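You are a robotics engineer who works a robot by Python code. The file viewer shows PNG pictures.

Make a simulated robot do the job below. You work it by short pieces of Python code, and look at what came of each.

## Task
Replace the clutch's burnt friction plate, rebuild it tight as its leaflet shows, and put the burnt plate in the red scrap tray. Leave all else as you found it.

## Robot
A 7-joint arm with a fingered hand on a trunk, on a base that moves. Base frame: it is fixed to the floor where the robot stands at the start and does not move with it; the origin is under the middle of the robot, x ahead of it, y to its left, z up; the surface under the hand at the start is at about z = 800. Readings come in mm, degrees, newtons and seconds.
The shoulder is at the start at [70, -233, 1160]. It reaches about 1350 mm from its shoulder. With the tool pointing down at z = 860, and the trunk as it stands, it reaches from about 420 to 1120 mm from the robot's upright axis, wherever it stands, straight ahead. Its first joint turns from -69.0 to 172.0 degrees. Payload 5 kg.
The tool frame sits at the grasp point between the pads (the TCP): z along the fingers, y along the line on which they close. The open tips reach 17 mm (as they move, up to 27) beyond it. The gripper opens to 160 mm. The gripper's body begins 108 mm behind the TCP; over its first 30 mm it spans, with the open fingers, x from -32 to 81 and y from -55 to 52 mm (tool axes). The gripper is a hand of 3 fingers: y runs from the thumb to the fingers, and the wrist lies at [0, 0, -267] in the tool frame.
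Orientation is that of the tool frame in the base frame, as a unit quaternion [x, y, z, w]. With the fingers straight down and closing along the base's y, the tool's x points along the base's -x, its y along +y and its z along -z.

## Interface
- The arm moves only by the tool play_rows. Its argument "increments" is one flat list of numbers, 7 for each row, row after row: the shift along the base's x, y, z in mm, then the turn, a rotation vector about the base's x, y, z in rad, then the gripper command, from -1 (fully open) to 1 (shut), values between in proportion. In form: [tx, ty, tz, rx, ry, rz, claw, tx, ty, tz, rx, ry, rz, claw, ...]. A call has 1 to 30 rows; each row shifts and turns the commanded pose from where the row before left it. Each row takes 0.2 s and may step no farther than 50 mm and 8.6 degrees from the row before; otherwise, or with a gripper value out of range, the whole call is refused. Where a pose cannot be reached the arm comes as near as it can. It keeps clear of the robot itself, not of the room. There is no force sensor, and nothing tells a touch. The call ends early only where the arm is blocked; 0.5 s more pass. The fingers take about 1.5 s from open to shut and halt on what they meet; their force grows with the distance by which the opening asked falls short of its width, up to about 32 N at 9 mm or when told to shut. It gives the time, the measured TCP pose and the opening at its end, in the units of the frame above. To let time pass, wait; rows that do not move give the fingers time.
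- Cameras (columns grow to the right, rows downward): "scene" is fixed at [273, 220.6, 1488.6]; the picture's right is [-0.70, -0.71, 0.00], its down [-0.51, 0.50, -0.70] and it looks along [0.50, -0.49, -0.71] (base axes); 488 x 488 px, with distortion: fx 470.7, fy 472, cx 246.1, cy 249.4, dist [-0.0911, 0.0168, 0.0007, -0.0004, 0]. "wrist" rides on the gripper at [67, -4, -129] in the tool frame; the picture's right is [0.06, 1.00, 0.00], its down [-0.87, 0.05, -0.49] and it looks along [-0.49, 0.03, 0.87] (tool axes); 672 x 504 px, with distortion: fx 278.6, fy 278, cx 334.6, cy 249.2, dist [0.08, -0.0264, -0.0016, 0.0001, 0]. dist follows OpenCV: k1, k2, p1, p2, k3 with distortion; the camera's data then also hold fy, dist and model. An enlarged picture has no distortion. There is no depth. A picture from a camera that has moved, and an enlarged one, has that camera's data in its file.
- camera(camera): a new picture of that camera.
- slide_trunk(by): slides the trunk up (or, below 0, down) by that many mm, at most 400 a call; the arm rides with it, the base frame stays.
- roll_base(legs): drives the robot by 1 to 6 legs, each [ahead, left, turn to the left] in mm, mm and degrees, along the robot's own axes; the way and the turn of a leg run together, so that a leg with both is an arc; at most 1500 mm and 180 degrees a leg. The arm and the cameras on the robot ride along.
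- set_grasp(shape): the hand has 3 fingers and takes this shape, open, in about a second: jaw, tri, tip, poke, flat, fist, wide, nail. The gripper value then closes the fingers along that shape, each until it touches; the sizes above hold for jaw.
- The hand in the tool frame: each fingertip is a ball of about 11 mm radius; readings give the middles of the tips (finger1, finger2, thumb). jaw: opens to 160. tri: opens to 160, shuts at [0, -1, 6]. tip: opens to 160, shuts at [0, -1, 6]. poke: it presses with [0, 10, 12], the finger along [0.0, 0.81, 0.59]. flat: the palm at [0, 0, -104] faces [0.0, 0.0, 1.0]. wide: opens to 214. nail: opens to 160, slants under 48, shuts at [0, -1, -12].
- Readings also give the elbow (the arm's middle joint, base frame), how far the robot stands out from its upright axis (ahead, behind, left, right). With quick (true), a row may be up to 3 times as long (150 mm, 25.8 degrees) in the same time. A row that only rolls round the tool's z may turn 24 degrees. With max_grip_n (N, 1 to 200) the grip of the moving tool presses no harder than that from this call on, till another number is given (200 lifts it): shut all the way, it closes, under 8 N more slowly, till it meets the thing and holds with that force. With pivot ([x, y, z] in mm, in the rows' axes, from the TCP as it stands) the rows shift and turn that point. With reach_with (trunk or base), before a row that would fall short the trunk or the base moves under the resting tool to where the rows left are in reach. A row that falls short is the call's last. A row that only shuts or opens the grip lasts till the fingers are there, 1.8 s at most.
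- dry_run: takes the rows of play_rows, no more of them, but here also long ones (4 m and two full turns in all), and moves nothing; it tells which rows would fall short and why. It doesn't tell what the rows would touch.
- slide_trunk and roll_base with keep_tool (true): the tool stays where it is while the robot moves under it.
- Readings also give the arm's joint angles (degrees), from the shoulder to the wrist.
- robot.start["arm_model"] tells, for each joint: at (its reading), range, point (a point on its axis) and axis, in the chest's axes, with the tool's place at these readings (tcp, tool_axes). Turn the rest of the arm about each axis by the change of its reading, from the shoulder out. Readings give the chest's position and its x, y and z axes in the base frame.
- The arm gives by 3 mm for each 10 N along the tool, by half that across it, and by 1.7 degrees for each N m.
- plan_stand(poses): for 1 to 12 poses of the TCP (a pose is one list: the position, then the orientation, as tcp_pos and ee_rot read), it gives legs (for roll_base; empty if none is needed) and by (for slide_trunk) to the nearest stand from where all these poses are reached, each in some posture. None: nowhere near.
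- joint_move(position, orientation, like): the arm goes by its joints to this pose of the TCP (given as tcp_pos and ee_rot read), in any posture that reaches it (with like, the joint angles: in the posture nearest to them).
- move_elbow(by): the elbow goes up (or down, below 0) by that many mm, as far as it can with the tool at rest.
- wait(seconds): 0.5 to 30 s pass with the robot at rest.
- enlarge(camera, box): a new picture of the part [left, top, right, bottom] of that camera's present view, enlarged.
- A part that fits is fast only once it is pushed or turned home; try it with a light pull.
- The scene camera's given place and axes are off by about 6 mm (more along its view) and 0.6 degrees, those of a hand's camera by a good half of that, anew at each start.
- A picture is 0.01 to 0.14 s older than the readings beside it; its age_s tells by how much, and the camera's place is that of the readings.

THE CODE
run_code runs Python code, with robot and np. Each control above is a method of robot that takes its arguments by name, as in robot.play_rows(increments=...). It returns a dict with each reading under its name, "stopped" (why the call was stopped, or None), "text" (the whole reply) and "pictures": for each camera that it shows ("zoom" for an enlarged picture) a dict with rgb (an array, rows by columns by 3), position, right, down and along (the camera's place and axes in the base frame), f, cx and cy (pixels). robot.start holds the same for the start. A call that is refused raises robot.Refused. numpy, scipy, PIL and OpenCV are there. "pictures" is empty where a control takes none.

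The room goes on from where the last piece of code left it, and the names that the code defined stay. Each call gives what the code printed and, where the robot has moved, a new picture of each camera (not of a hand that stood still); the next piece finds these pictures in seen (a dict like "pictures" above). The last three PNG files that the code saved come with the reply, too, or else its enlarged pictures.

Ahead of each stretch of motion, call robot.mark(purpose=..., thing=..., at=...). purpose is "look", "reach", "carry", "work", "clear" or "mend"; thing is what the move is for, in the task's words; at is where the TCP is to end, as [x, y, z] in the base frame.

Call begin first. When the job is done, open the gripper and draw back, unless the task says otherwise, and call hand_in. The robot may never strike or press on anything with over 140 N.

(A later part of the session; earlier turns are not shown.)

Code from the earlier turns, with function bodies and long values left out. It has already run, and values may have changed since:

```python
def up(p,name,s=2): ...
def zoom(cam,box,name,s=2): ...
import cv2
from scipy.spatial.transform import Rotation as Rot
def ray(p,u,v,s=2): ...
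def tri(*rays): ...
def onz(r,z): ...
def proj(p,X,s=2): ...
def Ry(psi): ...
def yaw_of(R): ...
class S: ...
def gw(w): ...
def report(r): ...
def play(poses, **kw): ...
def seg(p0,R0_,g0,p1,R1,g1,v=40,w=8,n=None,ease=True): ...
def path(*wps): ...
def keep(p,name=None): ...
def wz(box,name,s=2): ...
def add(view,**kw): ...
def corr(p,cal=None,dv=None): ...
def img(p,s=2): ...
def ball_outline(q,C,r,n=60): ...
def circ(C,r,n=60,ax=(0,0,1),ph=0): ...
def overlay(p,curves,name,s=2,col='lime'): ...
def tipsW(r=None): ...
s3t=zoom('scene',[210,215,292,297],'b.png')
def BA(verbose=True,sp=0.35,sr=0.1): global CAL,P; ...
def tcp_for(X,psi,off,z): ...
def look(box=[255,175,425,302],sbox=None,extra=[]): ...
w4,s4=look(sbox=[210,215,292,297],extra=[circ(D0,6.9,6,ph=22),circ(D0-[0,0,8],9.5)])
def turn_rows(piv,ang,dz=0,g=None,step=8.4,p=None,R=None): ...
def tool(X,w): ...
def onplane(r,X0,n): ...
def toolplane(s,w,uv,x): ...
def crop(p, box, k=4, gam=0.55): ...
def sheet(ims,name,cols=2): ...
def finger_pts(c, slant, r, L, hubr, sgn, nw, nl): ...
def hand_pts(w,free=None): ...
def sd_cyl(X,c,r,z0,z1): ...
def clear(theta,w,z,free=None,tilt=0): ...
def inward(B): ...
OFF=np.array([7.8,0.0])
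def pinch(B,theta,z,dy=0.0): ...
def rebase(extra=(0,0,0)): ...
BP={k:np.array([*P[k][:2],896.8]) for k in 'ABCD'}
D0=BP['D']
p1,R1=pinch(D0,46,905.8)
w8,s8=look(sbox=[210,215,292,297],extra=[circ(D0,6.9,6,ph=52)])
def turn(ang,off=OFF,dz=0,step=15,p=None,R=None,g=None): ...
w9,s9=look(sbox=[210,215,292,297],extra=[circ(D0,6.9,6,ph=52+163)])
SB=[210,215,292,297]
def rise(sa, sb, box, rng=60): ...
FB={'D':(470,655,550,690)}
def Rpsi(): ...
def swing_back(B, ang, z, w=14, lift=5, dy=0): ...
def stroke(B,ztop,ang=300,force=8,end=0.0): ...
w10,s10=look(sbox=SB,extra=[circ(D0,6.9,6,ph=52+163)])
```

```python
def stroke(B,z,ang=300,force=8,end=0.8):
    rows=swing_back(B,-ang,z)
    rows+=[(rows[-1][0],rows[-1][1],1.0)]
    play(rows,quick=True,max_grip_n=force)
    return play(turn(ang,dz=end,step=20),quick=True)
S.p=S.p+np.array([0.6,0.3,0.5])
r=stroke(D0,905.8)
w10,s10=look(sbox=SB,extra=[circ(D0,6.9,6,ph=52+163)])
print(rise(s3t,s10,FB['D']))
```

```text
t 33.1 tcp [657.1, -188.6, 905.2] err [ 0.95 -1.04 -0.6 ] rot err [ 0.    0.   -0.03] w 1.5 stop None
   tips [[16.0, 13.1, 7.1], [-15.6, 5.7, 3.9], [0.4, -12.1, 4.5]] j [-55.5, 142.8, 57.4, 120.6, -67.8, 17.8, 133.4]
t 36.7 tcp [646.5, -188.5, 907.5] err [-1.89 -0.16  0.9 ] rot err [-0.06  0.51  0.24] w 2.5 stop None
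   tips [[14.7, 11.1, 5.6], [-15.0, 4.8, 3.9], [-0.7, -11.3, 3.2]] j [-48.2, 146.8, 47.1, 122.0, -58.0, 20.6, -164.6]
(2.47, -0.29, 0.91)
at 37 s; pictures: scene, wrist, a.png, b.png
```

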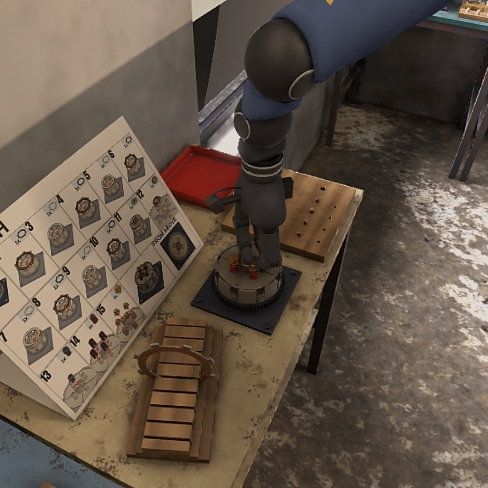

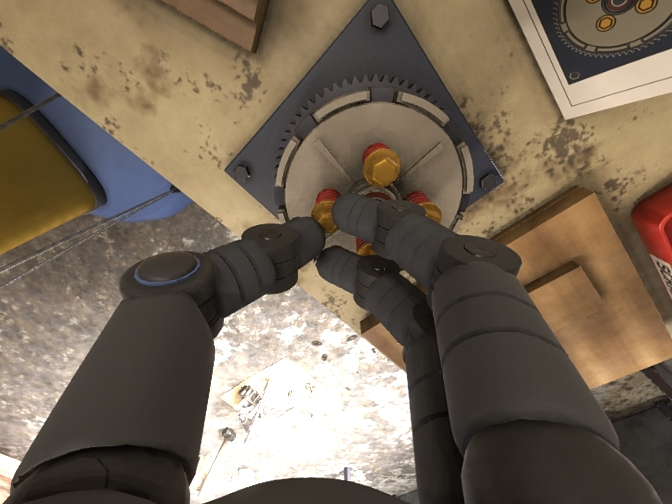

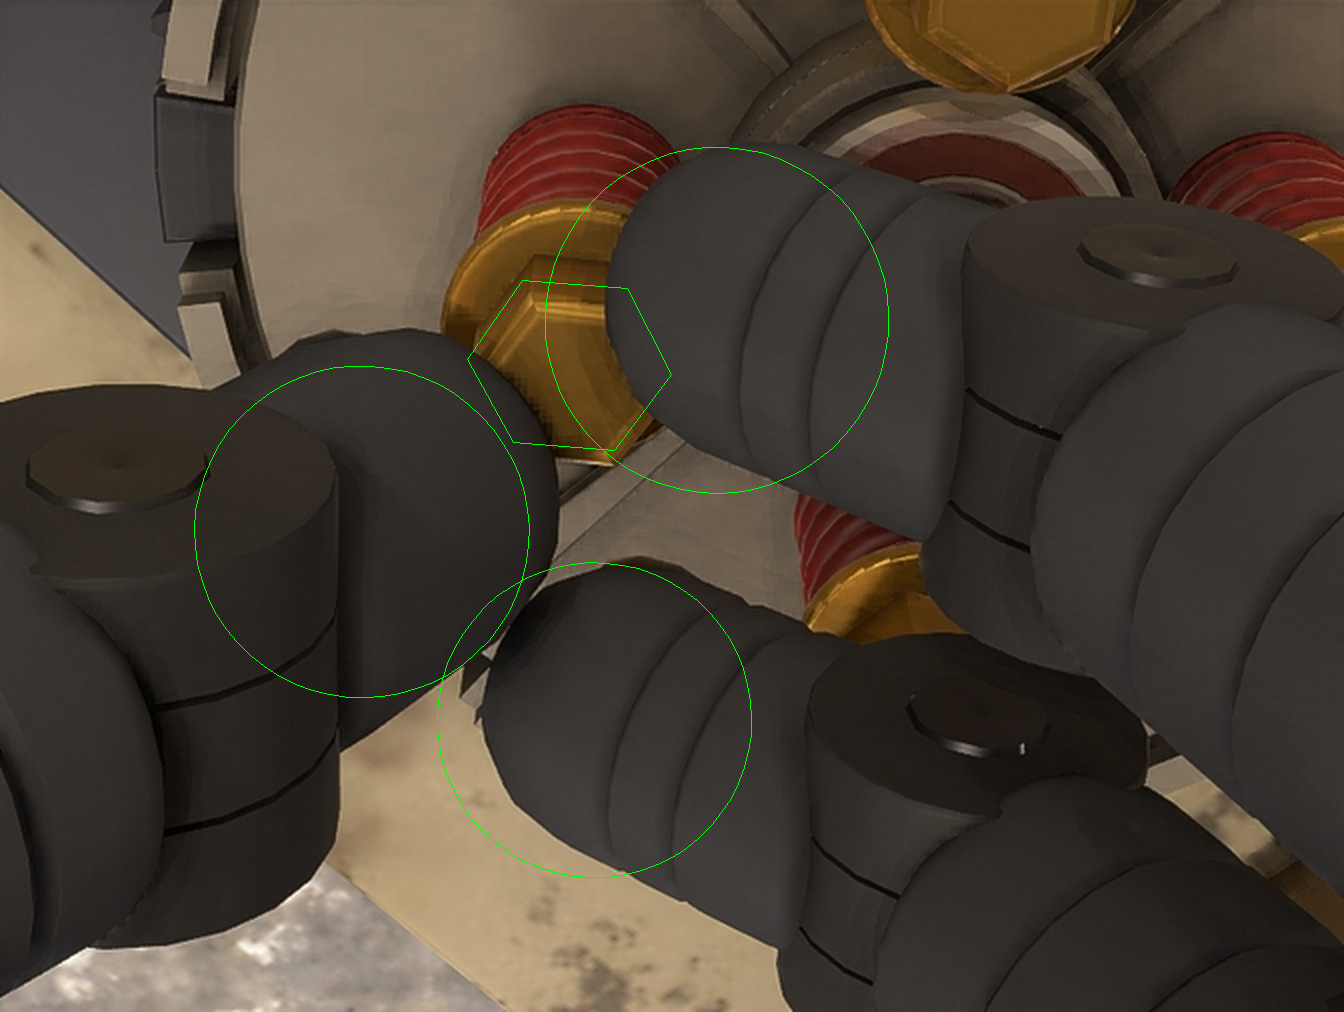

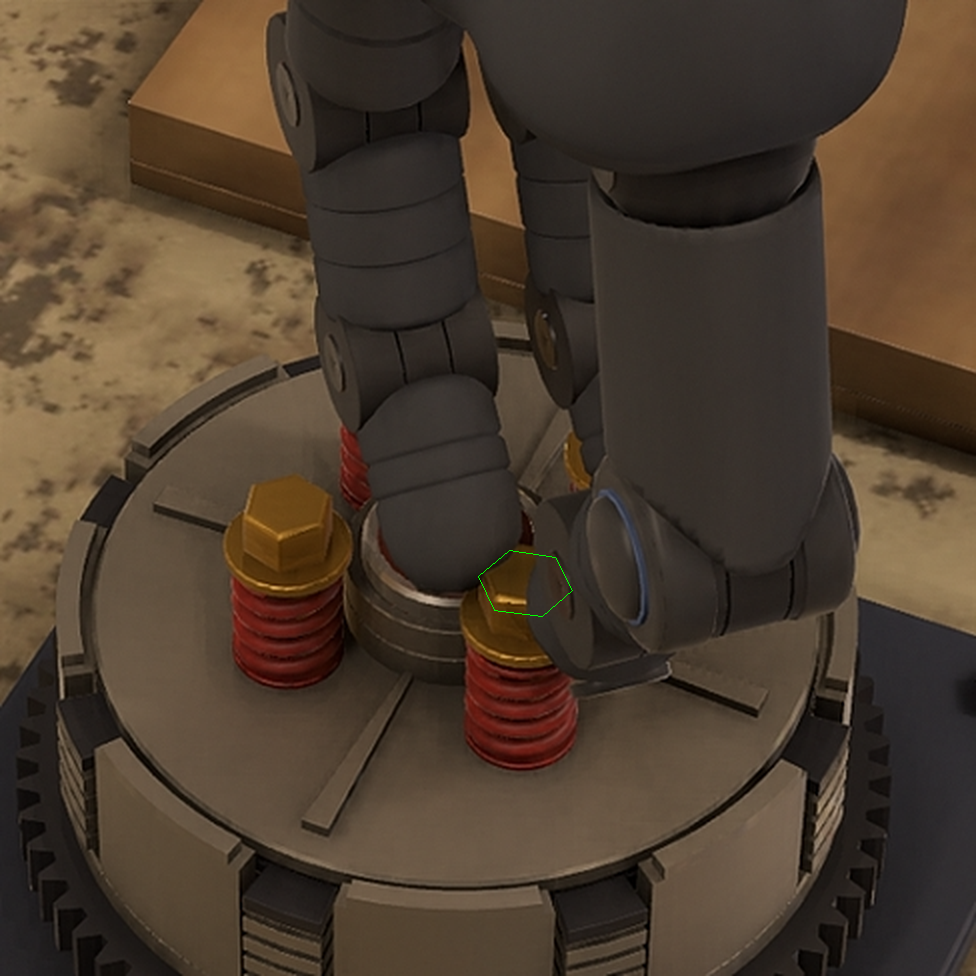

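```python
def stroke(B,z,ang=300,force=8,end=0.8,lift=8):
    rows=swing_back(B,-ang,z,lift=lift)
    rows+=[(rows[-1][0],rows[-1][1],1.0)]
    play(rows,quick=True,max_grip_n=force)
    return play(turn(ang,dz=end,step=20),quick=True)
r=stroke(D0,906.0,end=1.5)
w10,s10=look(sbox=SB,extra=[circ(D0,6.9,6,ph=52+163)])
print(rise(s3t,s10,FB['D']))
```

```text
STOPPED time_s: 40.8
tcp_pos: [650.4, -176.1, 913.1]
ee_rot: [0.413, 0.911, 0.016, -0.017]
width: 17.0
shape: tip
fingertips: [[14.9, 18.5, 5.5], [-15.0, 12.4, 4.8], [-0.3, -20.3, 5.5]]
joint angles: [-55.0, 142.6, 58.0, 121.0, -66.1, 19.7, 128.8]
elbow: [463.2, -550.5, 1413.5]
joints allow a turn about the tool's z of: [40.0, -300.0]
trunk travel left (down, up): [-551.0, 389.0]
robot x, y, heading: [-1.4, -0.4, -0.0]
stands out: [720.0, 280.0, 280.0, 653.0]
chest position: [6.2, -6.5, 1159.3]
chest axes: [[1.0, 0.0, -0.0054], [0.0, 1.0, 0.006], [0.0054, -0.006, 1.0]]
stopped in row 18: the arm was blocked; the commanded pose is now the measured one
t 40.8 tcp [650.4, -176.1, 913.1] err [-5.75 11.46  7.1 ] rot err [2.52 0.9  5.45] w 17.0 stop stopped in row 18: the arm was blocked; the commanded pose is now the measured one
   tips [[14.9, 18.5, 5.5], [-15.0, 12.4, 4.8], [-0.3, -20.3, 5.5]] j [-55.0, 142.6, 58.0, 121.0, -66.1, 19.7, 128.8]
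t 44.5 tcp [640.4, -170.1, 915.3] err [-7.99 18.24  7.8 ] rot err [ 1.42 -0.72  5.42] w 0.1 stop None
   tips [[15.2, 4.6, 6.3], [-14.8, 5.0, 5.4], [0.2, -7.1, 3.8]] j [-48.1, 146.1, 49.1, 123.9, -57.7, 19.3, -167.4]
(3.65, 0.59, 0.37)
at 46 s; pictures: scene, wrist, a.png, b.png
```

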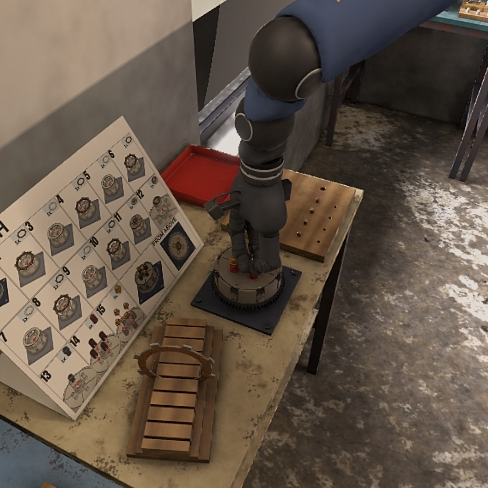

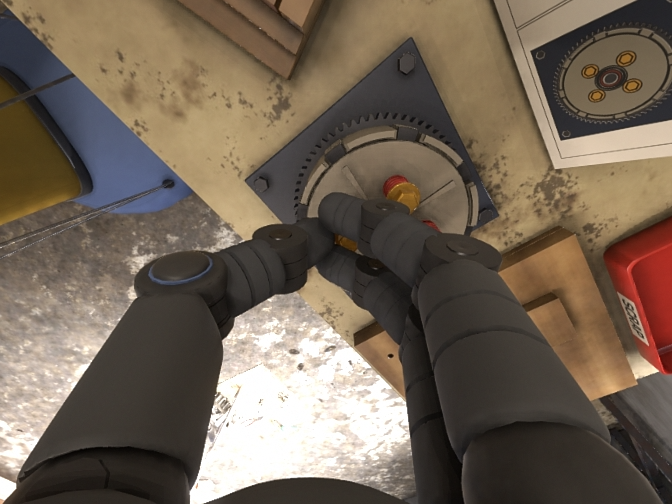

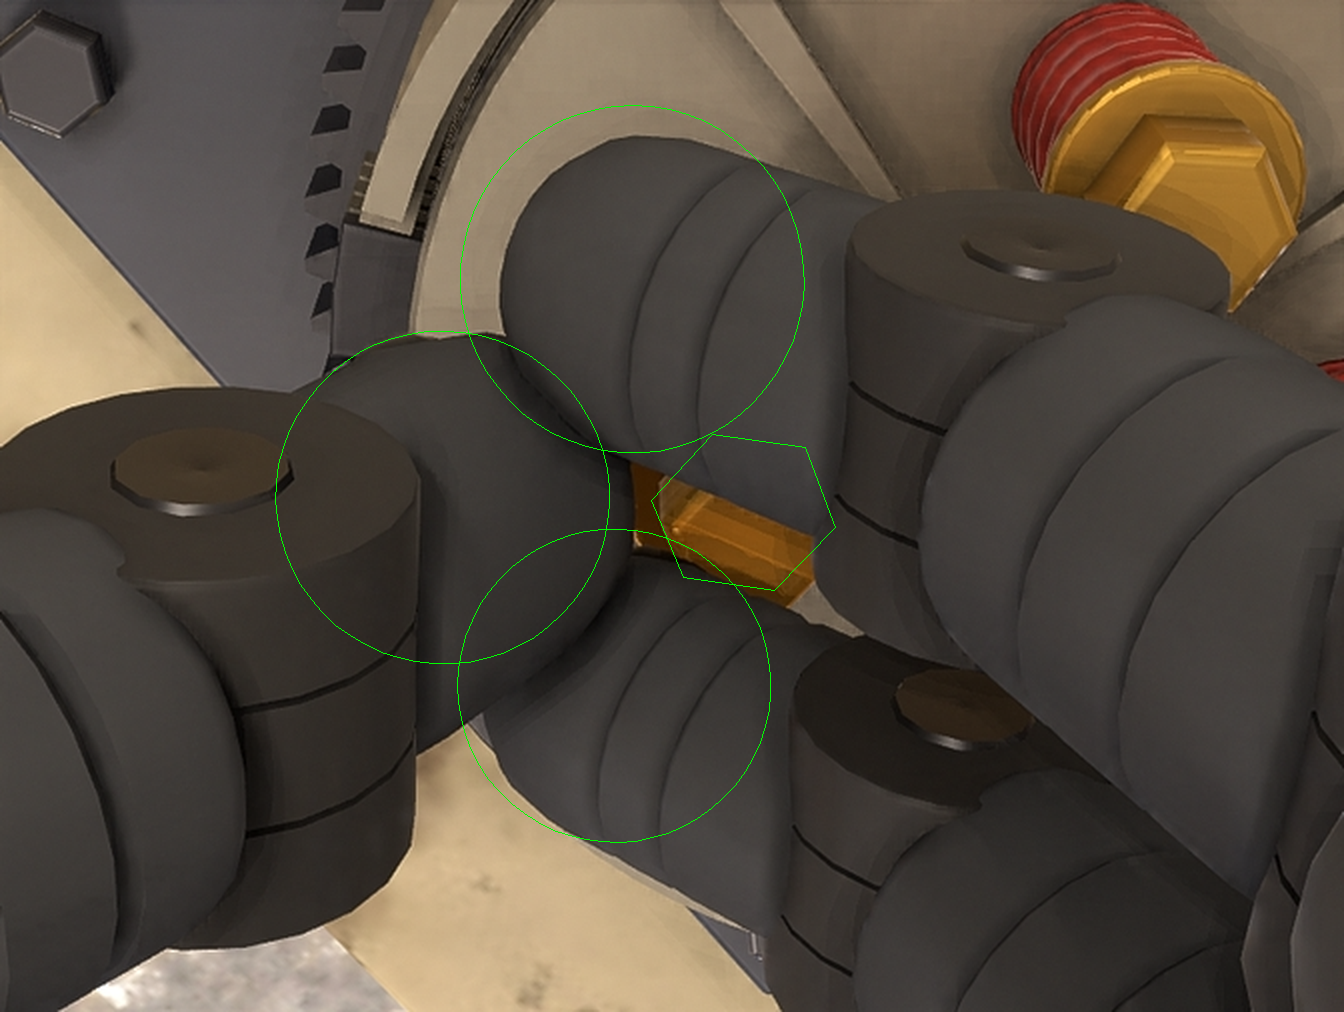

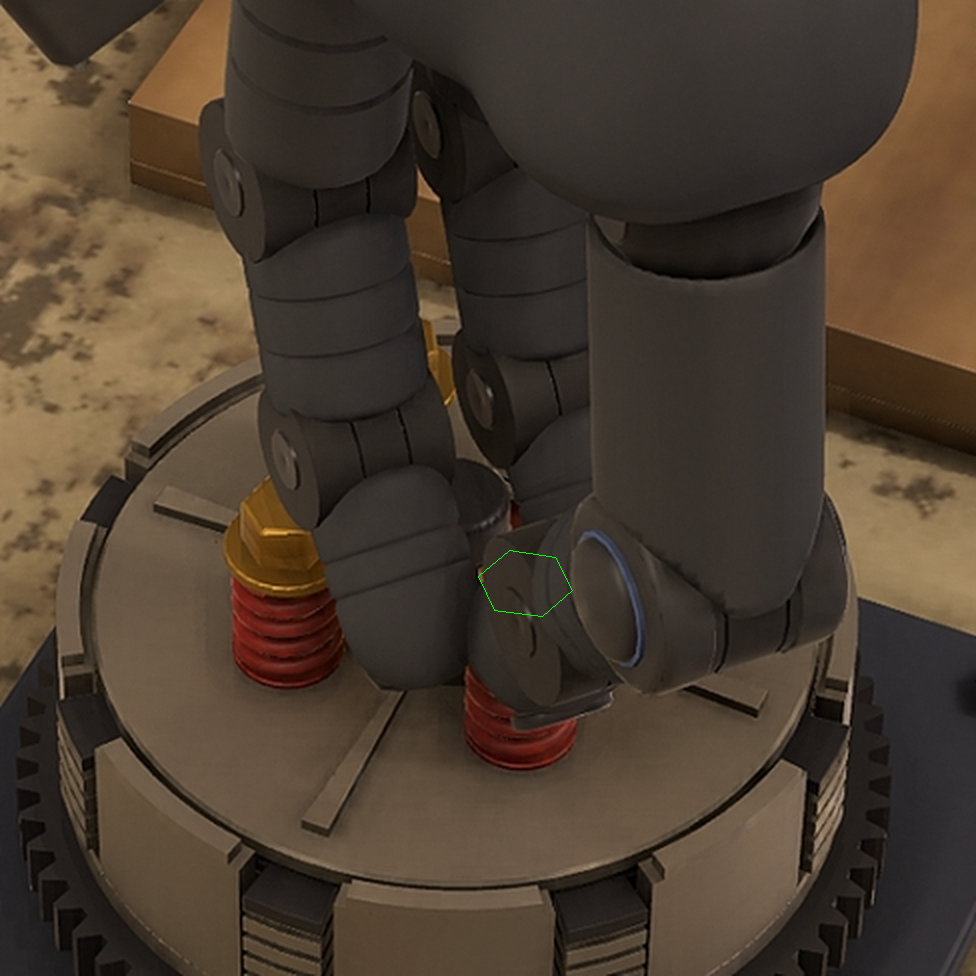

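```python
class Halt(Exception): pass
def play(poses,**kw):
    r=None
    for i in range(0,len(poses),30):
        rows=[];p=S.p.copy();R=S.R
        for (q,Q,g) in poses[i:i+30]:
            rows+=list(map(float,np.array(q)-p))+list(map(float,(Q*R.inv()).as_rotvec()))+[float(g)]
            p=np.array(q,float);R=Q
        r=robot.play_rows(increments=rows,**kw)
        S.p=p;S.R=R;S.g=g;S.last=r
        if r['stopped']:
            report(r);S.p=np.array(r['tcp_pos'],float);S.R=Rot.from_quat(r['ee_rot'])
            raise Halt(r['text'])
    report(r)
    return r
S.p=np.array(S.last['tcp_pos'],float);S.R=Rot.from_quat(S.last['ee_rot'])
robot.mark(purpose='mend',thing='clutch bolt',at=[648,-188,925])
Rn=Ry(235);pn=tcp_for(D0,235,OFF,926)
r=play(path(dict(p=S.p+[0,0,9],n=2,ease=False),dict(p=pn,R=Rn,g=gw(14),n=4)))
w11,s11=look(box=[235,130,435,280],sbox=SB,extra=[circ(D0+[0,0,2.5],6.9,6,ph=52+163)])
print(rise(s3t,s11,FB['D']))
```

```text
t 48.0 tcp [647.4, -187.9, 927.5] err [ 0.28 -0.28  1.5 ] rot err [ 0.37 -0.46 -0.23] w 12.4 stop None
   tips [[15.8, 17.3, 7.1], [-14.6, 16.7, 5.5], [0.7, -18.7, 4.6]] j [-47.6, 145.3, 49.4, 122.5, -60.4, 20.8, -153.4]
(2.58, 0.0, 0.96)
at 48 s; pictures: scene, wrist, a.png, b.png
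```

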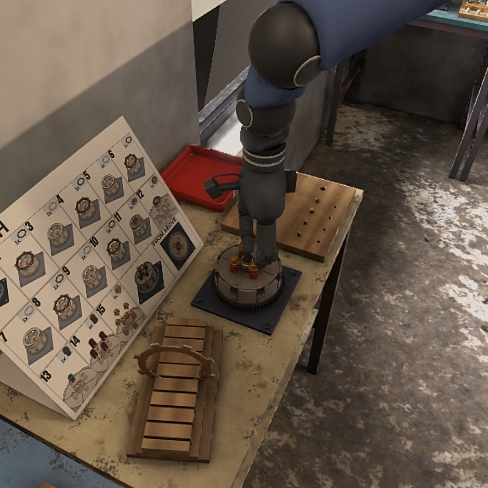

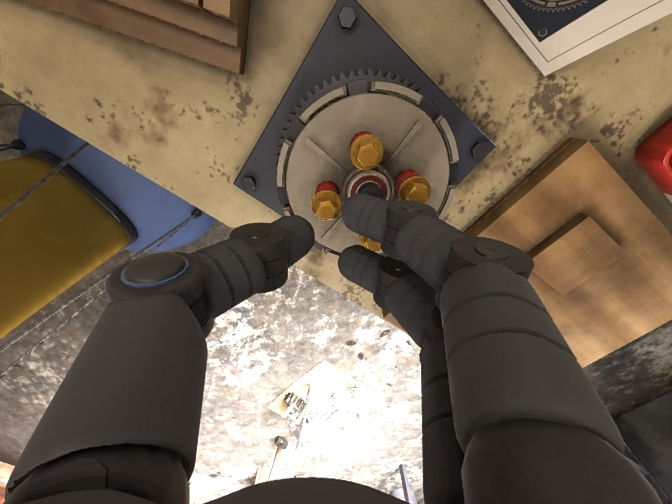

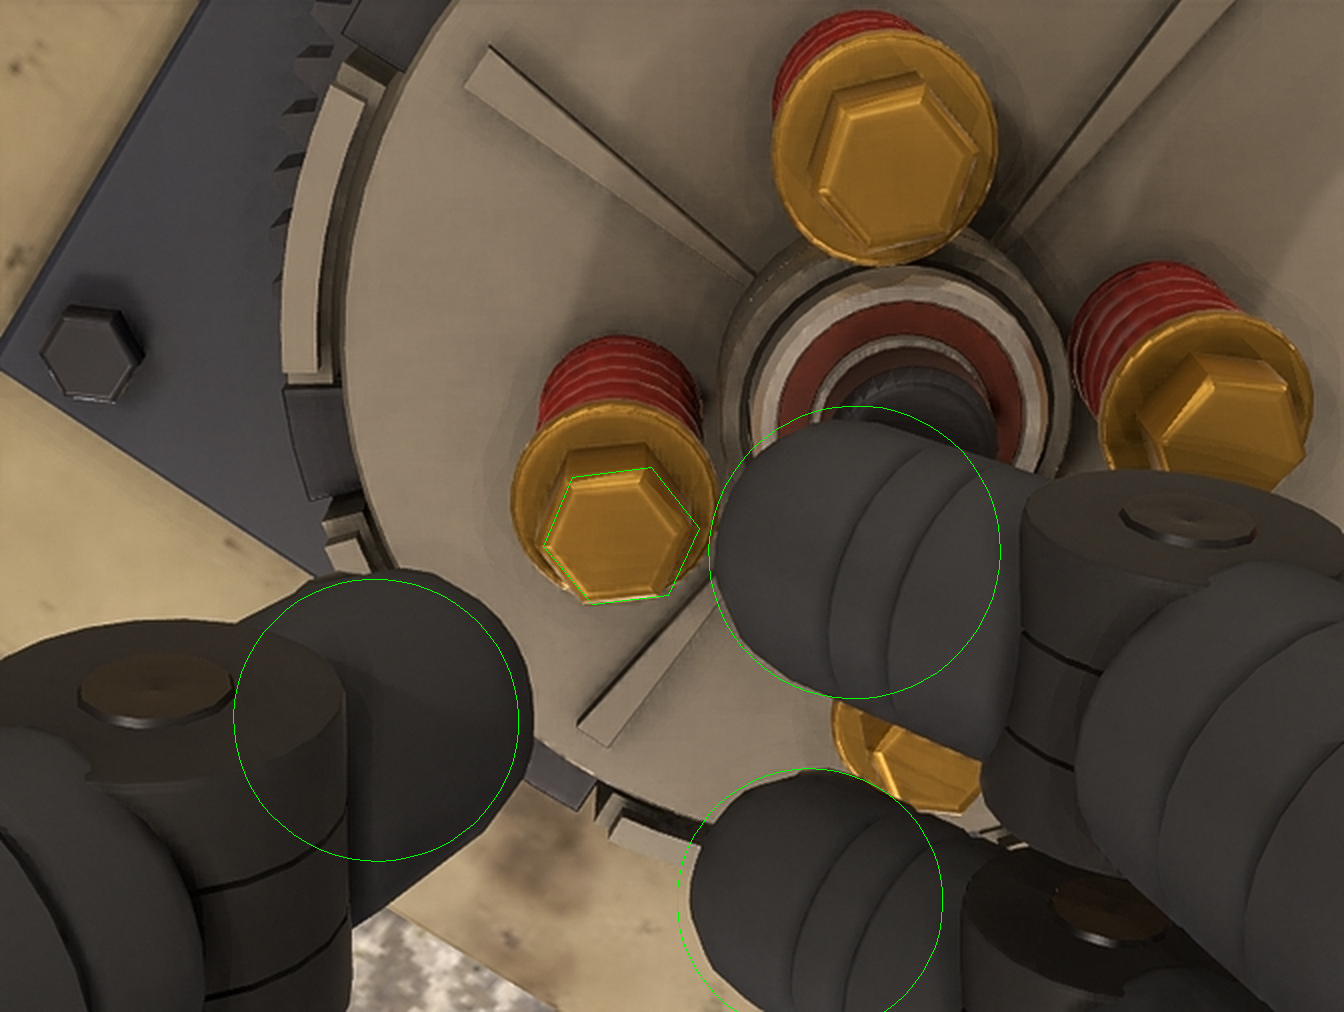

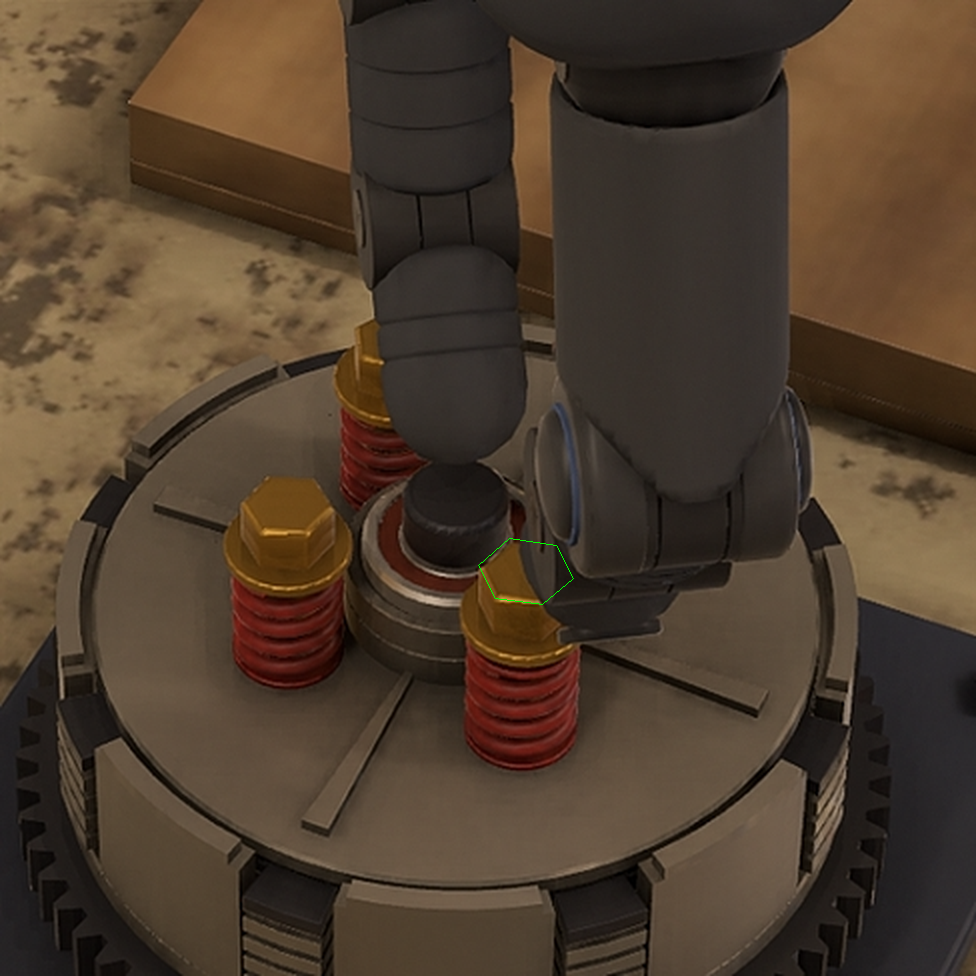

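```python
def regrip(B,psi0,ang,z,zs=922,w=14,dy=0):
    # let go, rise to zs, turn by ang (to yaw psi0), then come straight down and pinch
    rows=[]
    if S.p[2]<zs-2:
        rows=path(dict(p=S.p+[0,0,1.5],g=gw(w),n=1),dict(p=[S.p[0],S.p[1],zs],n=2,ease=False))
        p,R,g=rows[-1]
    else: p,R,g=S.p,S.R,gw(w)
    t=turn(ang,step=24,p=p,R=R,g=g);n=len(t)
    top=tcp_for(B,psi0,(OFF[0],OFF[1]+dy),zs);d=top-t[-1][0];dR=(Ry(psi0)*t[-1][1].inv()).as_rotvec()
    assert np.linalg.norm(dR)<0.05,dR
    rows+=[(q+d*(i+1)/n,Rot.from_rotvec(dR*(i+1)/n)*Q,g) for i,(q,Q,g) in enumerate(t)]
    for f in (0.2,0.7,1): rows.append((top+[0,0,(z-zs)*f],Ry(psi0),g))
    return rows
def stroke(B,psi0,back,ang,z,force=8,end=0.8,zs=922):
    rows=regrip(B,psi0,back,z,zs)
    rows+=[(rows[-1][0],rows[-1][1],1.0)]
    play(rows,quick=True,max_grip_n=force)
    return play(turn(ang,dz=end,step=20),quick=True)
robot.mark(purpose='work',thing='clutch bolt',at=[648,-188,908])
S.p=S.p+np.array([0.2,-0.2,0.7])
r=stroke(D0,-54.4,-289.4,300,906.3,end=1.0)
w10,s10=look(sbox=SB,extra=[circ(D0,6.9,6,ph=52+163)])
print(rise(s3t,s10,FB['D']))
```

```text
t 52.3 tcp [656.1, -186.3, 906.9] err [-0.03  1.27  0.6 ] rot err [ 0.46 -0.11 -0.11] w 3.6 stop None
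   tips [[14.9, 12.2, 6.3], [-14.3, 9.1, 6.2], [0.5, -15.1, 4.8]] j [-55.9, 142.0, 58.4, 120.9, -68.2, 17.5, 133.6]
t 56.1 tcp [648.7, -186.5, 908.7] err [0.33 1.83 1.4 ] rot err [-0.13 -0.22  0.06] w 1.6 stop None
   tips [[14.9, 12.2, 6.3], [-15.6, 4.6, 3.8], [-1.0, -10.9, 3.3]] j [-47.4, 146.9, 46.3, 122.6, -57.3, 20.0, -163.7]
(3.43, -0.37, 0.88)
at 56 s; pictures: scene, wrist, a.png, b.png
```

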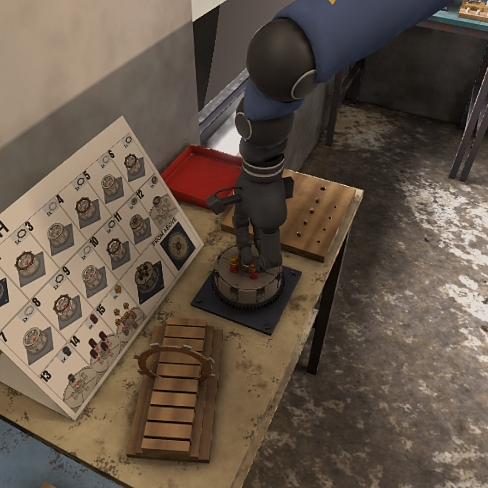

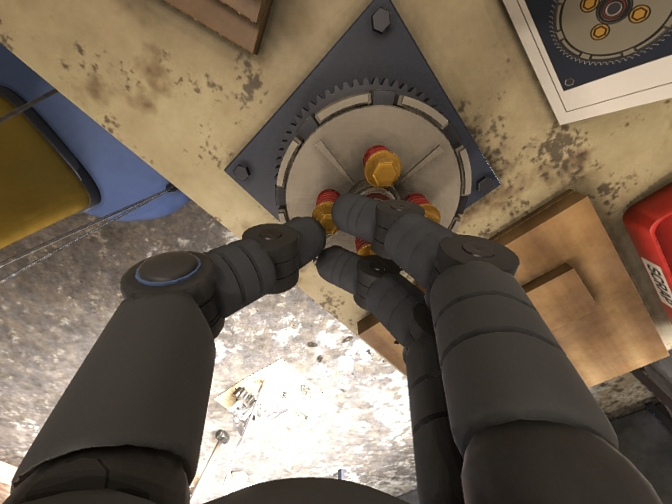

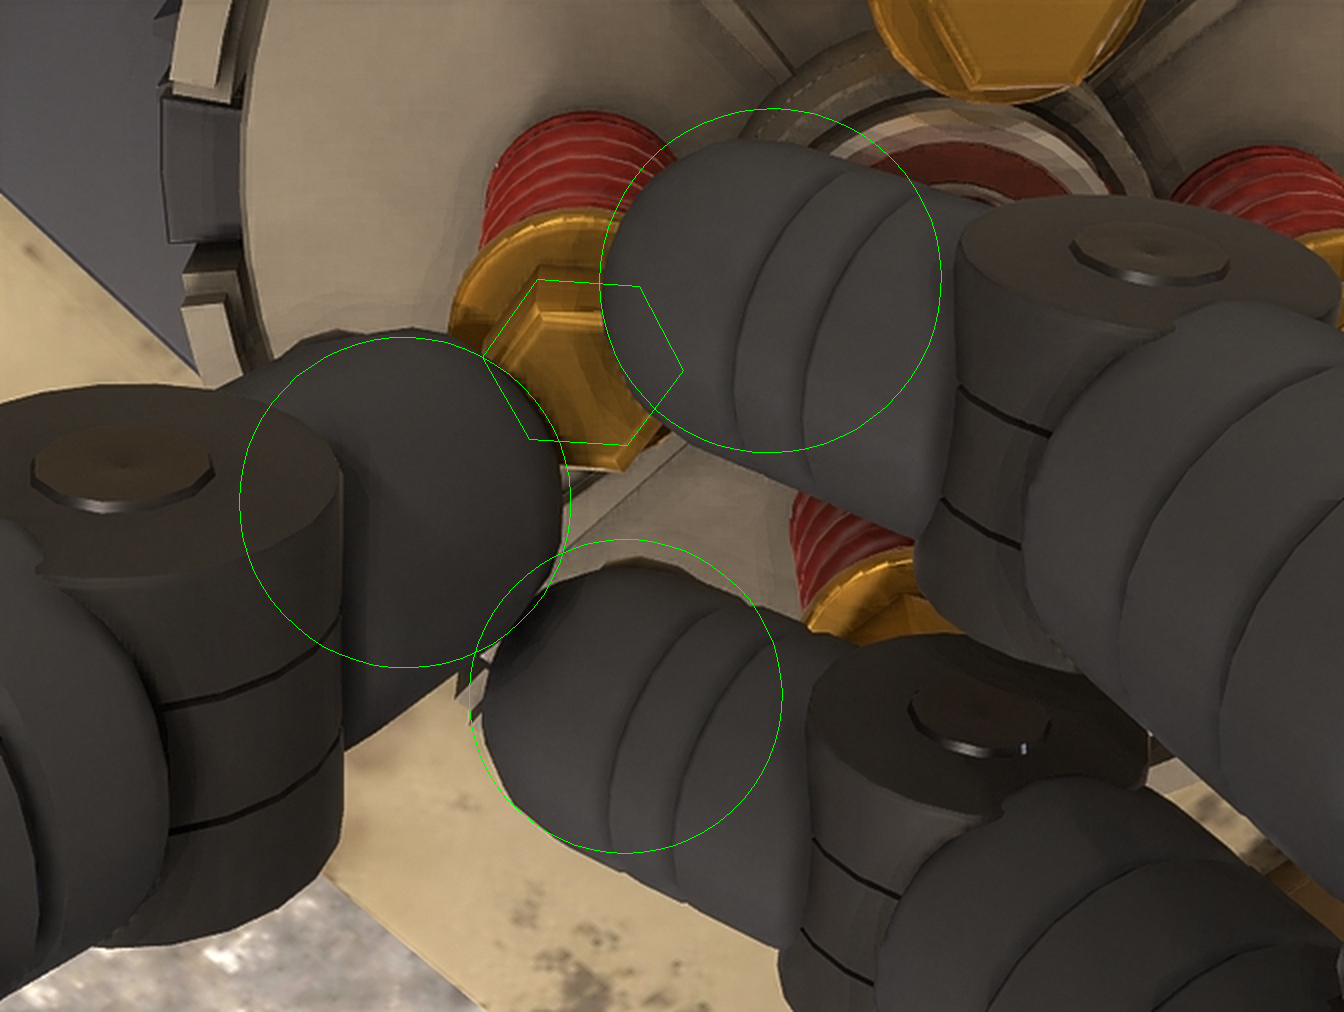

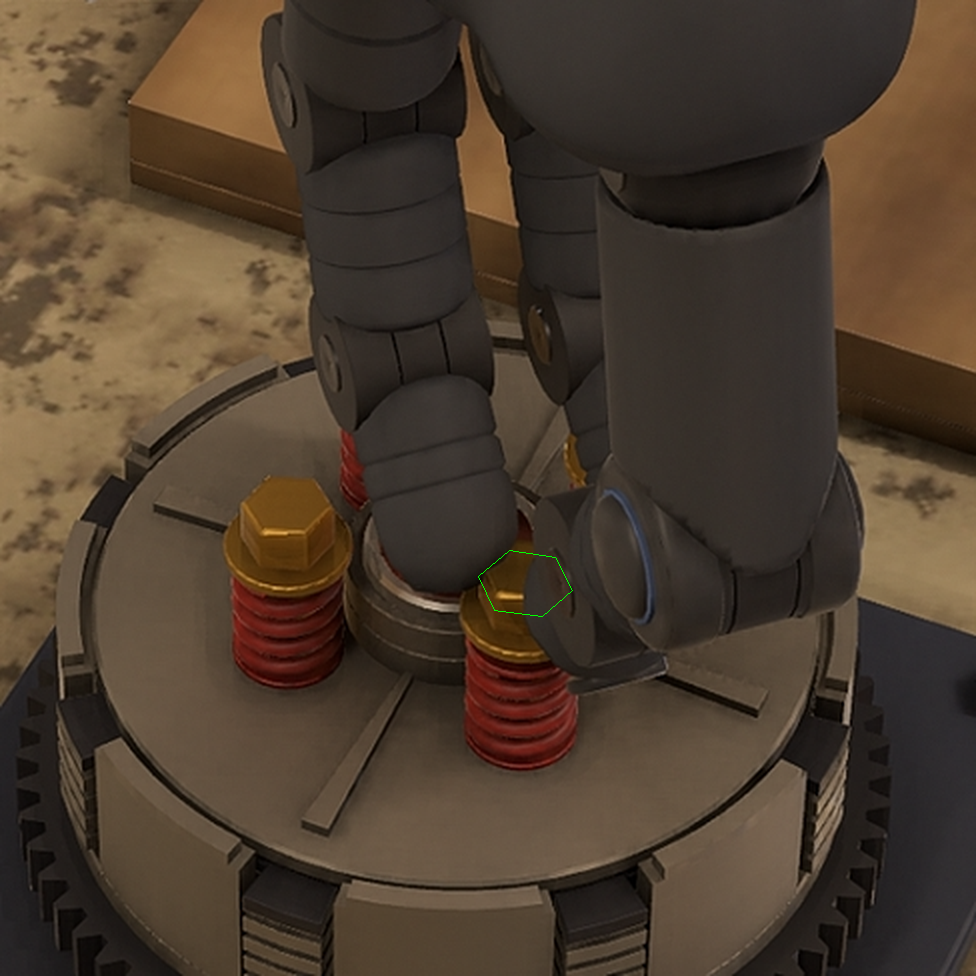

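```python
r=stroke(D0,-54.4,-300,300,906.6,end=3.0)
w10,s10=look(sbox=SB,extra=[circ(D0,6.9,6,ph=52+163)])
print(rise(s3t,s10,FB['D']))
```

```text
t 61.5 tcp [655.7, -187.3, 908.3] err [-0.43  0.27  1.7 ] rot err [ 0.51 -0.01 -0.27] w 3.4 stop None
   tips [[15.0, 13.4, 7.6], [-14.9, 7.0, 5.7], [0.2, -14.8, 3.4]] j [-54.5, 142.6, 56.3, 121.0, -66.5, 18.1, 134.0]
t 65.2 tcp [648.8, -187.0, 912.6] err [0.43 1.33 3.  ] rot err [-0.16 -0.38 -0.1 ] w 0.5 stop None
   tips [[15.7, 11.3, 6.1], [-15.4, 7.8, 5.2], [-0.1, -12.5, 5.3]] j [-47.0, 147.0, 46.3, 122.6, -57.4, 20.1, -163.7]
(4.29, -0.29, 0.93)
at 65 s; pictures: scene, wrist, a.png, b.png
```

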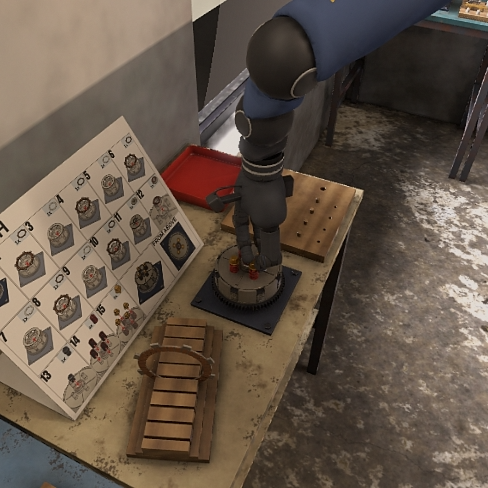

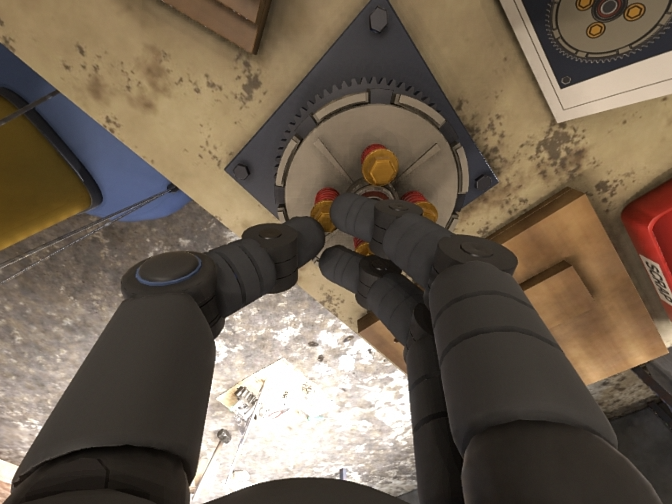

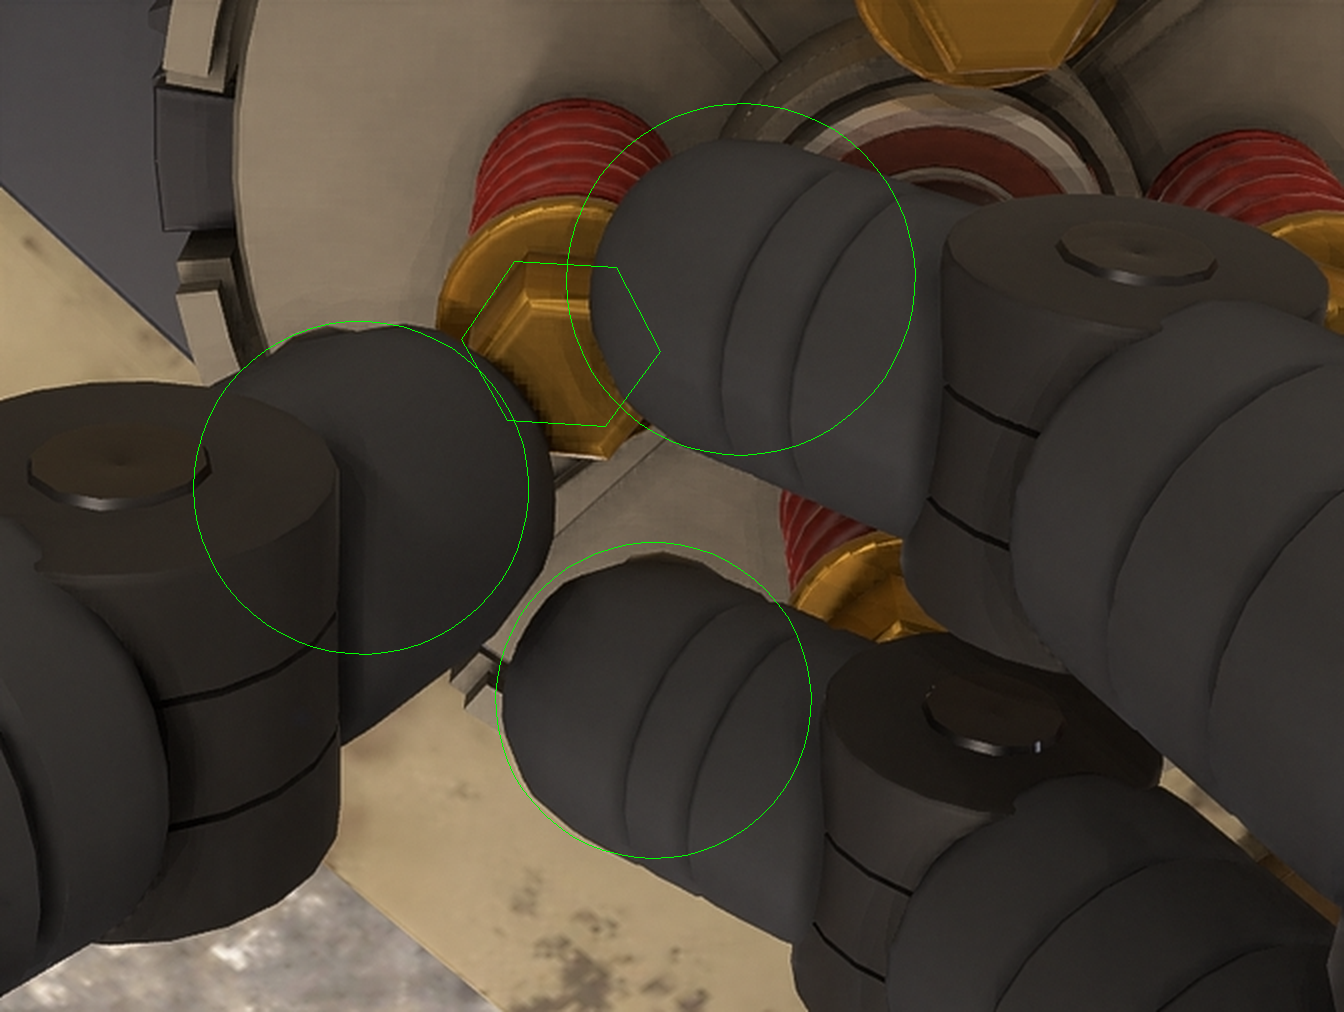

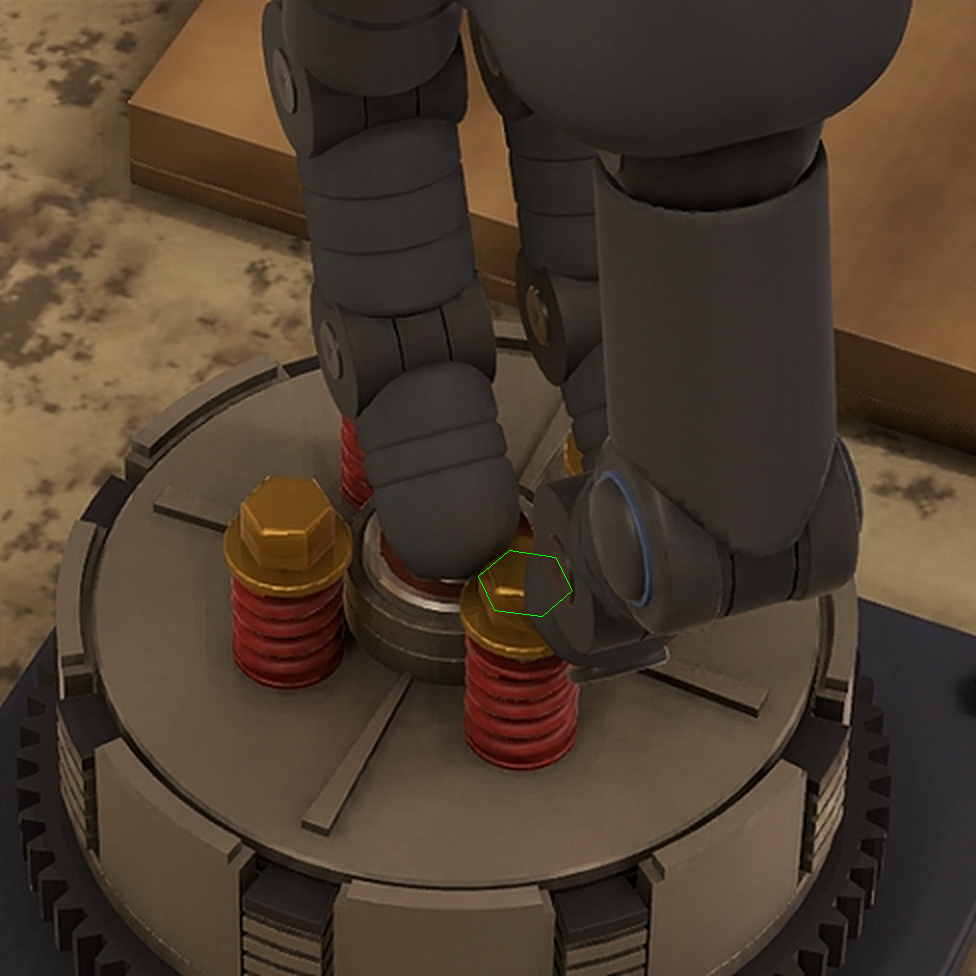

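```python
S.p=S.p+np.array([0,0.6,1.2])
r=stroke(D0,-54.4,-300,300,907.5,end=2.0)
w10,s10=look(sbox=SB,extra=[circ(D0,6.9,6,ph=52+163)])
print(rise(s3t,s10,FB['D']))
```

```text
t 70.6 tcp [655.3, -187.4, 908.4] err [-0.83  0.17  0.9 ] rot err [ 0.56 -0.16 -0.27] w 2.1 stop None
   tips [[14.8, 13.1, 7.2], [-14.9, 7.5, 5.3], [0.3, -13.5, 5.0]] j [-54.6, 142.6, 56.3, 120.9, -66.4, 18.0, 134.0]
t 74.2 tcp [648.2, -189.3, 909.4] err [-0.17 -0.97 -0.1 ] rot err [ 0.12 -0.19 -0.25] w 0.7 stop None
   tips [[14.1, 11.5, 6.8], [-15.4, 5.0, 3.9], [0.6, -13.3, 4.9]] j [-47.1, 146.9, 45.9, 122.6, -57.0, 20.1, -163.7]
(5.47, -0.44, 0.87)
at 74 s; pictures: scene, wrist, a.png, b.png
```

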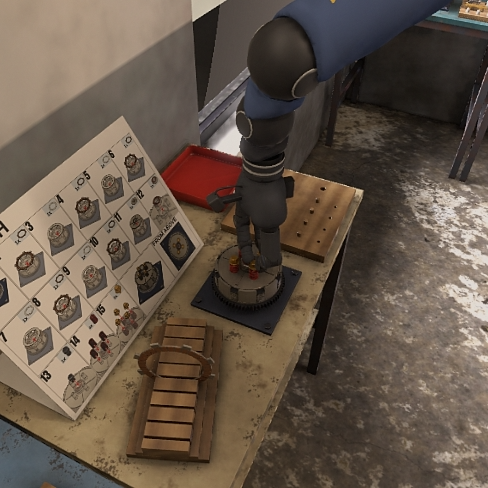

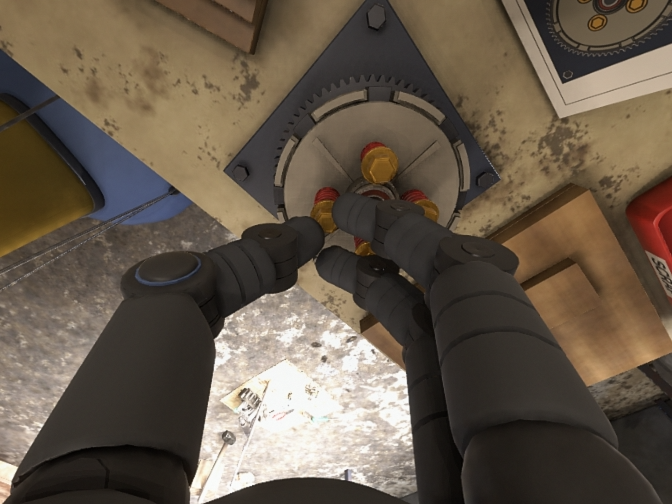

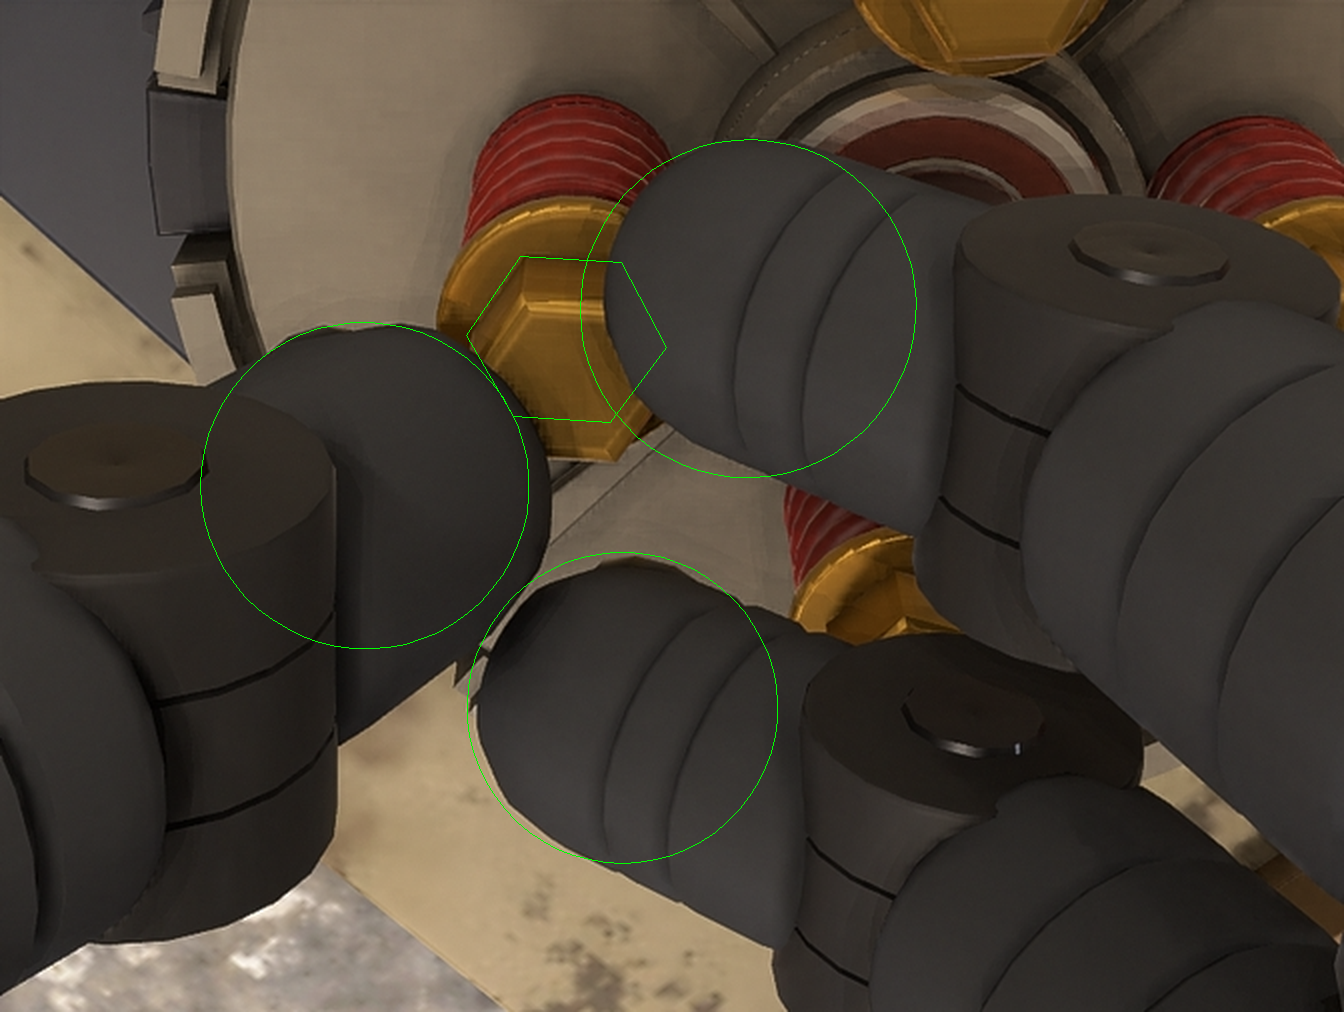

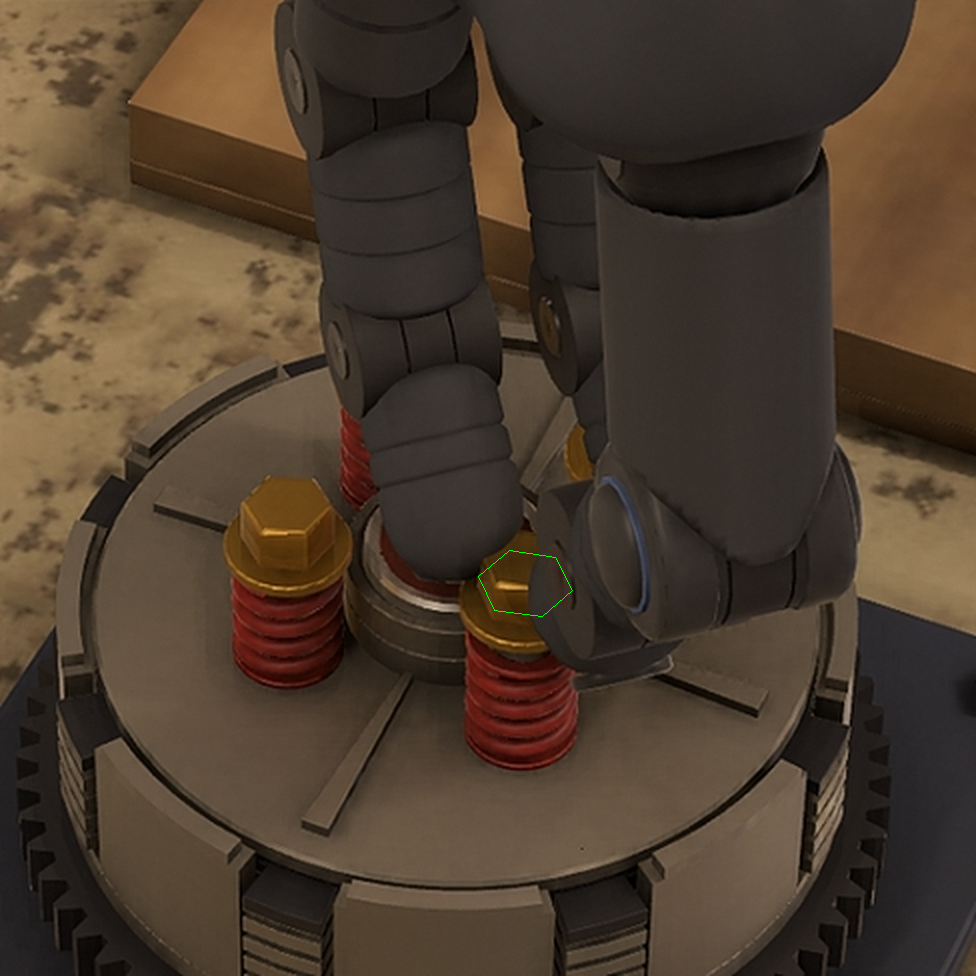

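```python
r=play(path(dict(p=S.p+[0,0,3],n=2,ease=False)))
w10,s10=look(sbox=SB,extra=[circ(D0,6.9,6,ph=52+163)])
print(rise(s3t,s10,FB['D']))
```

```text
t 75.0 tcp [648.7, -189.9, 911.5] err [ 0.33 -1.57 -1.  ] rot err [ 0.09 -0.35 -0.35] w 0.6 stop None
   tips [[14.1, 11.5, 6.8], [-15.4, 5.0, 3.9], [0.6, -13.3, 4.9]] j [-49.2, 145.2, 49.4, 122.5, -60.4, 19.5, -164.0]
(6.55, -0.22, 0.88)
at 75 s; pictures: scene, wrist, a.png, b.png
```

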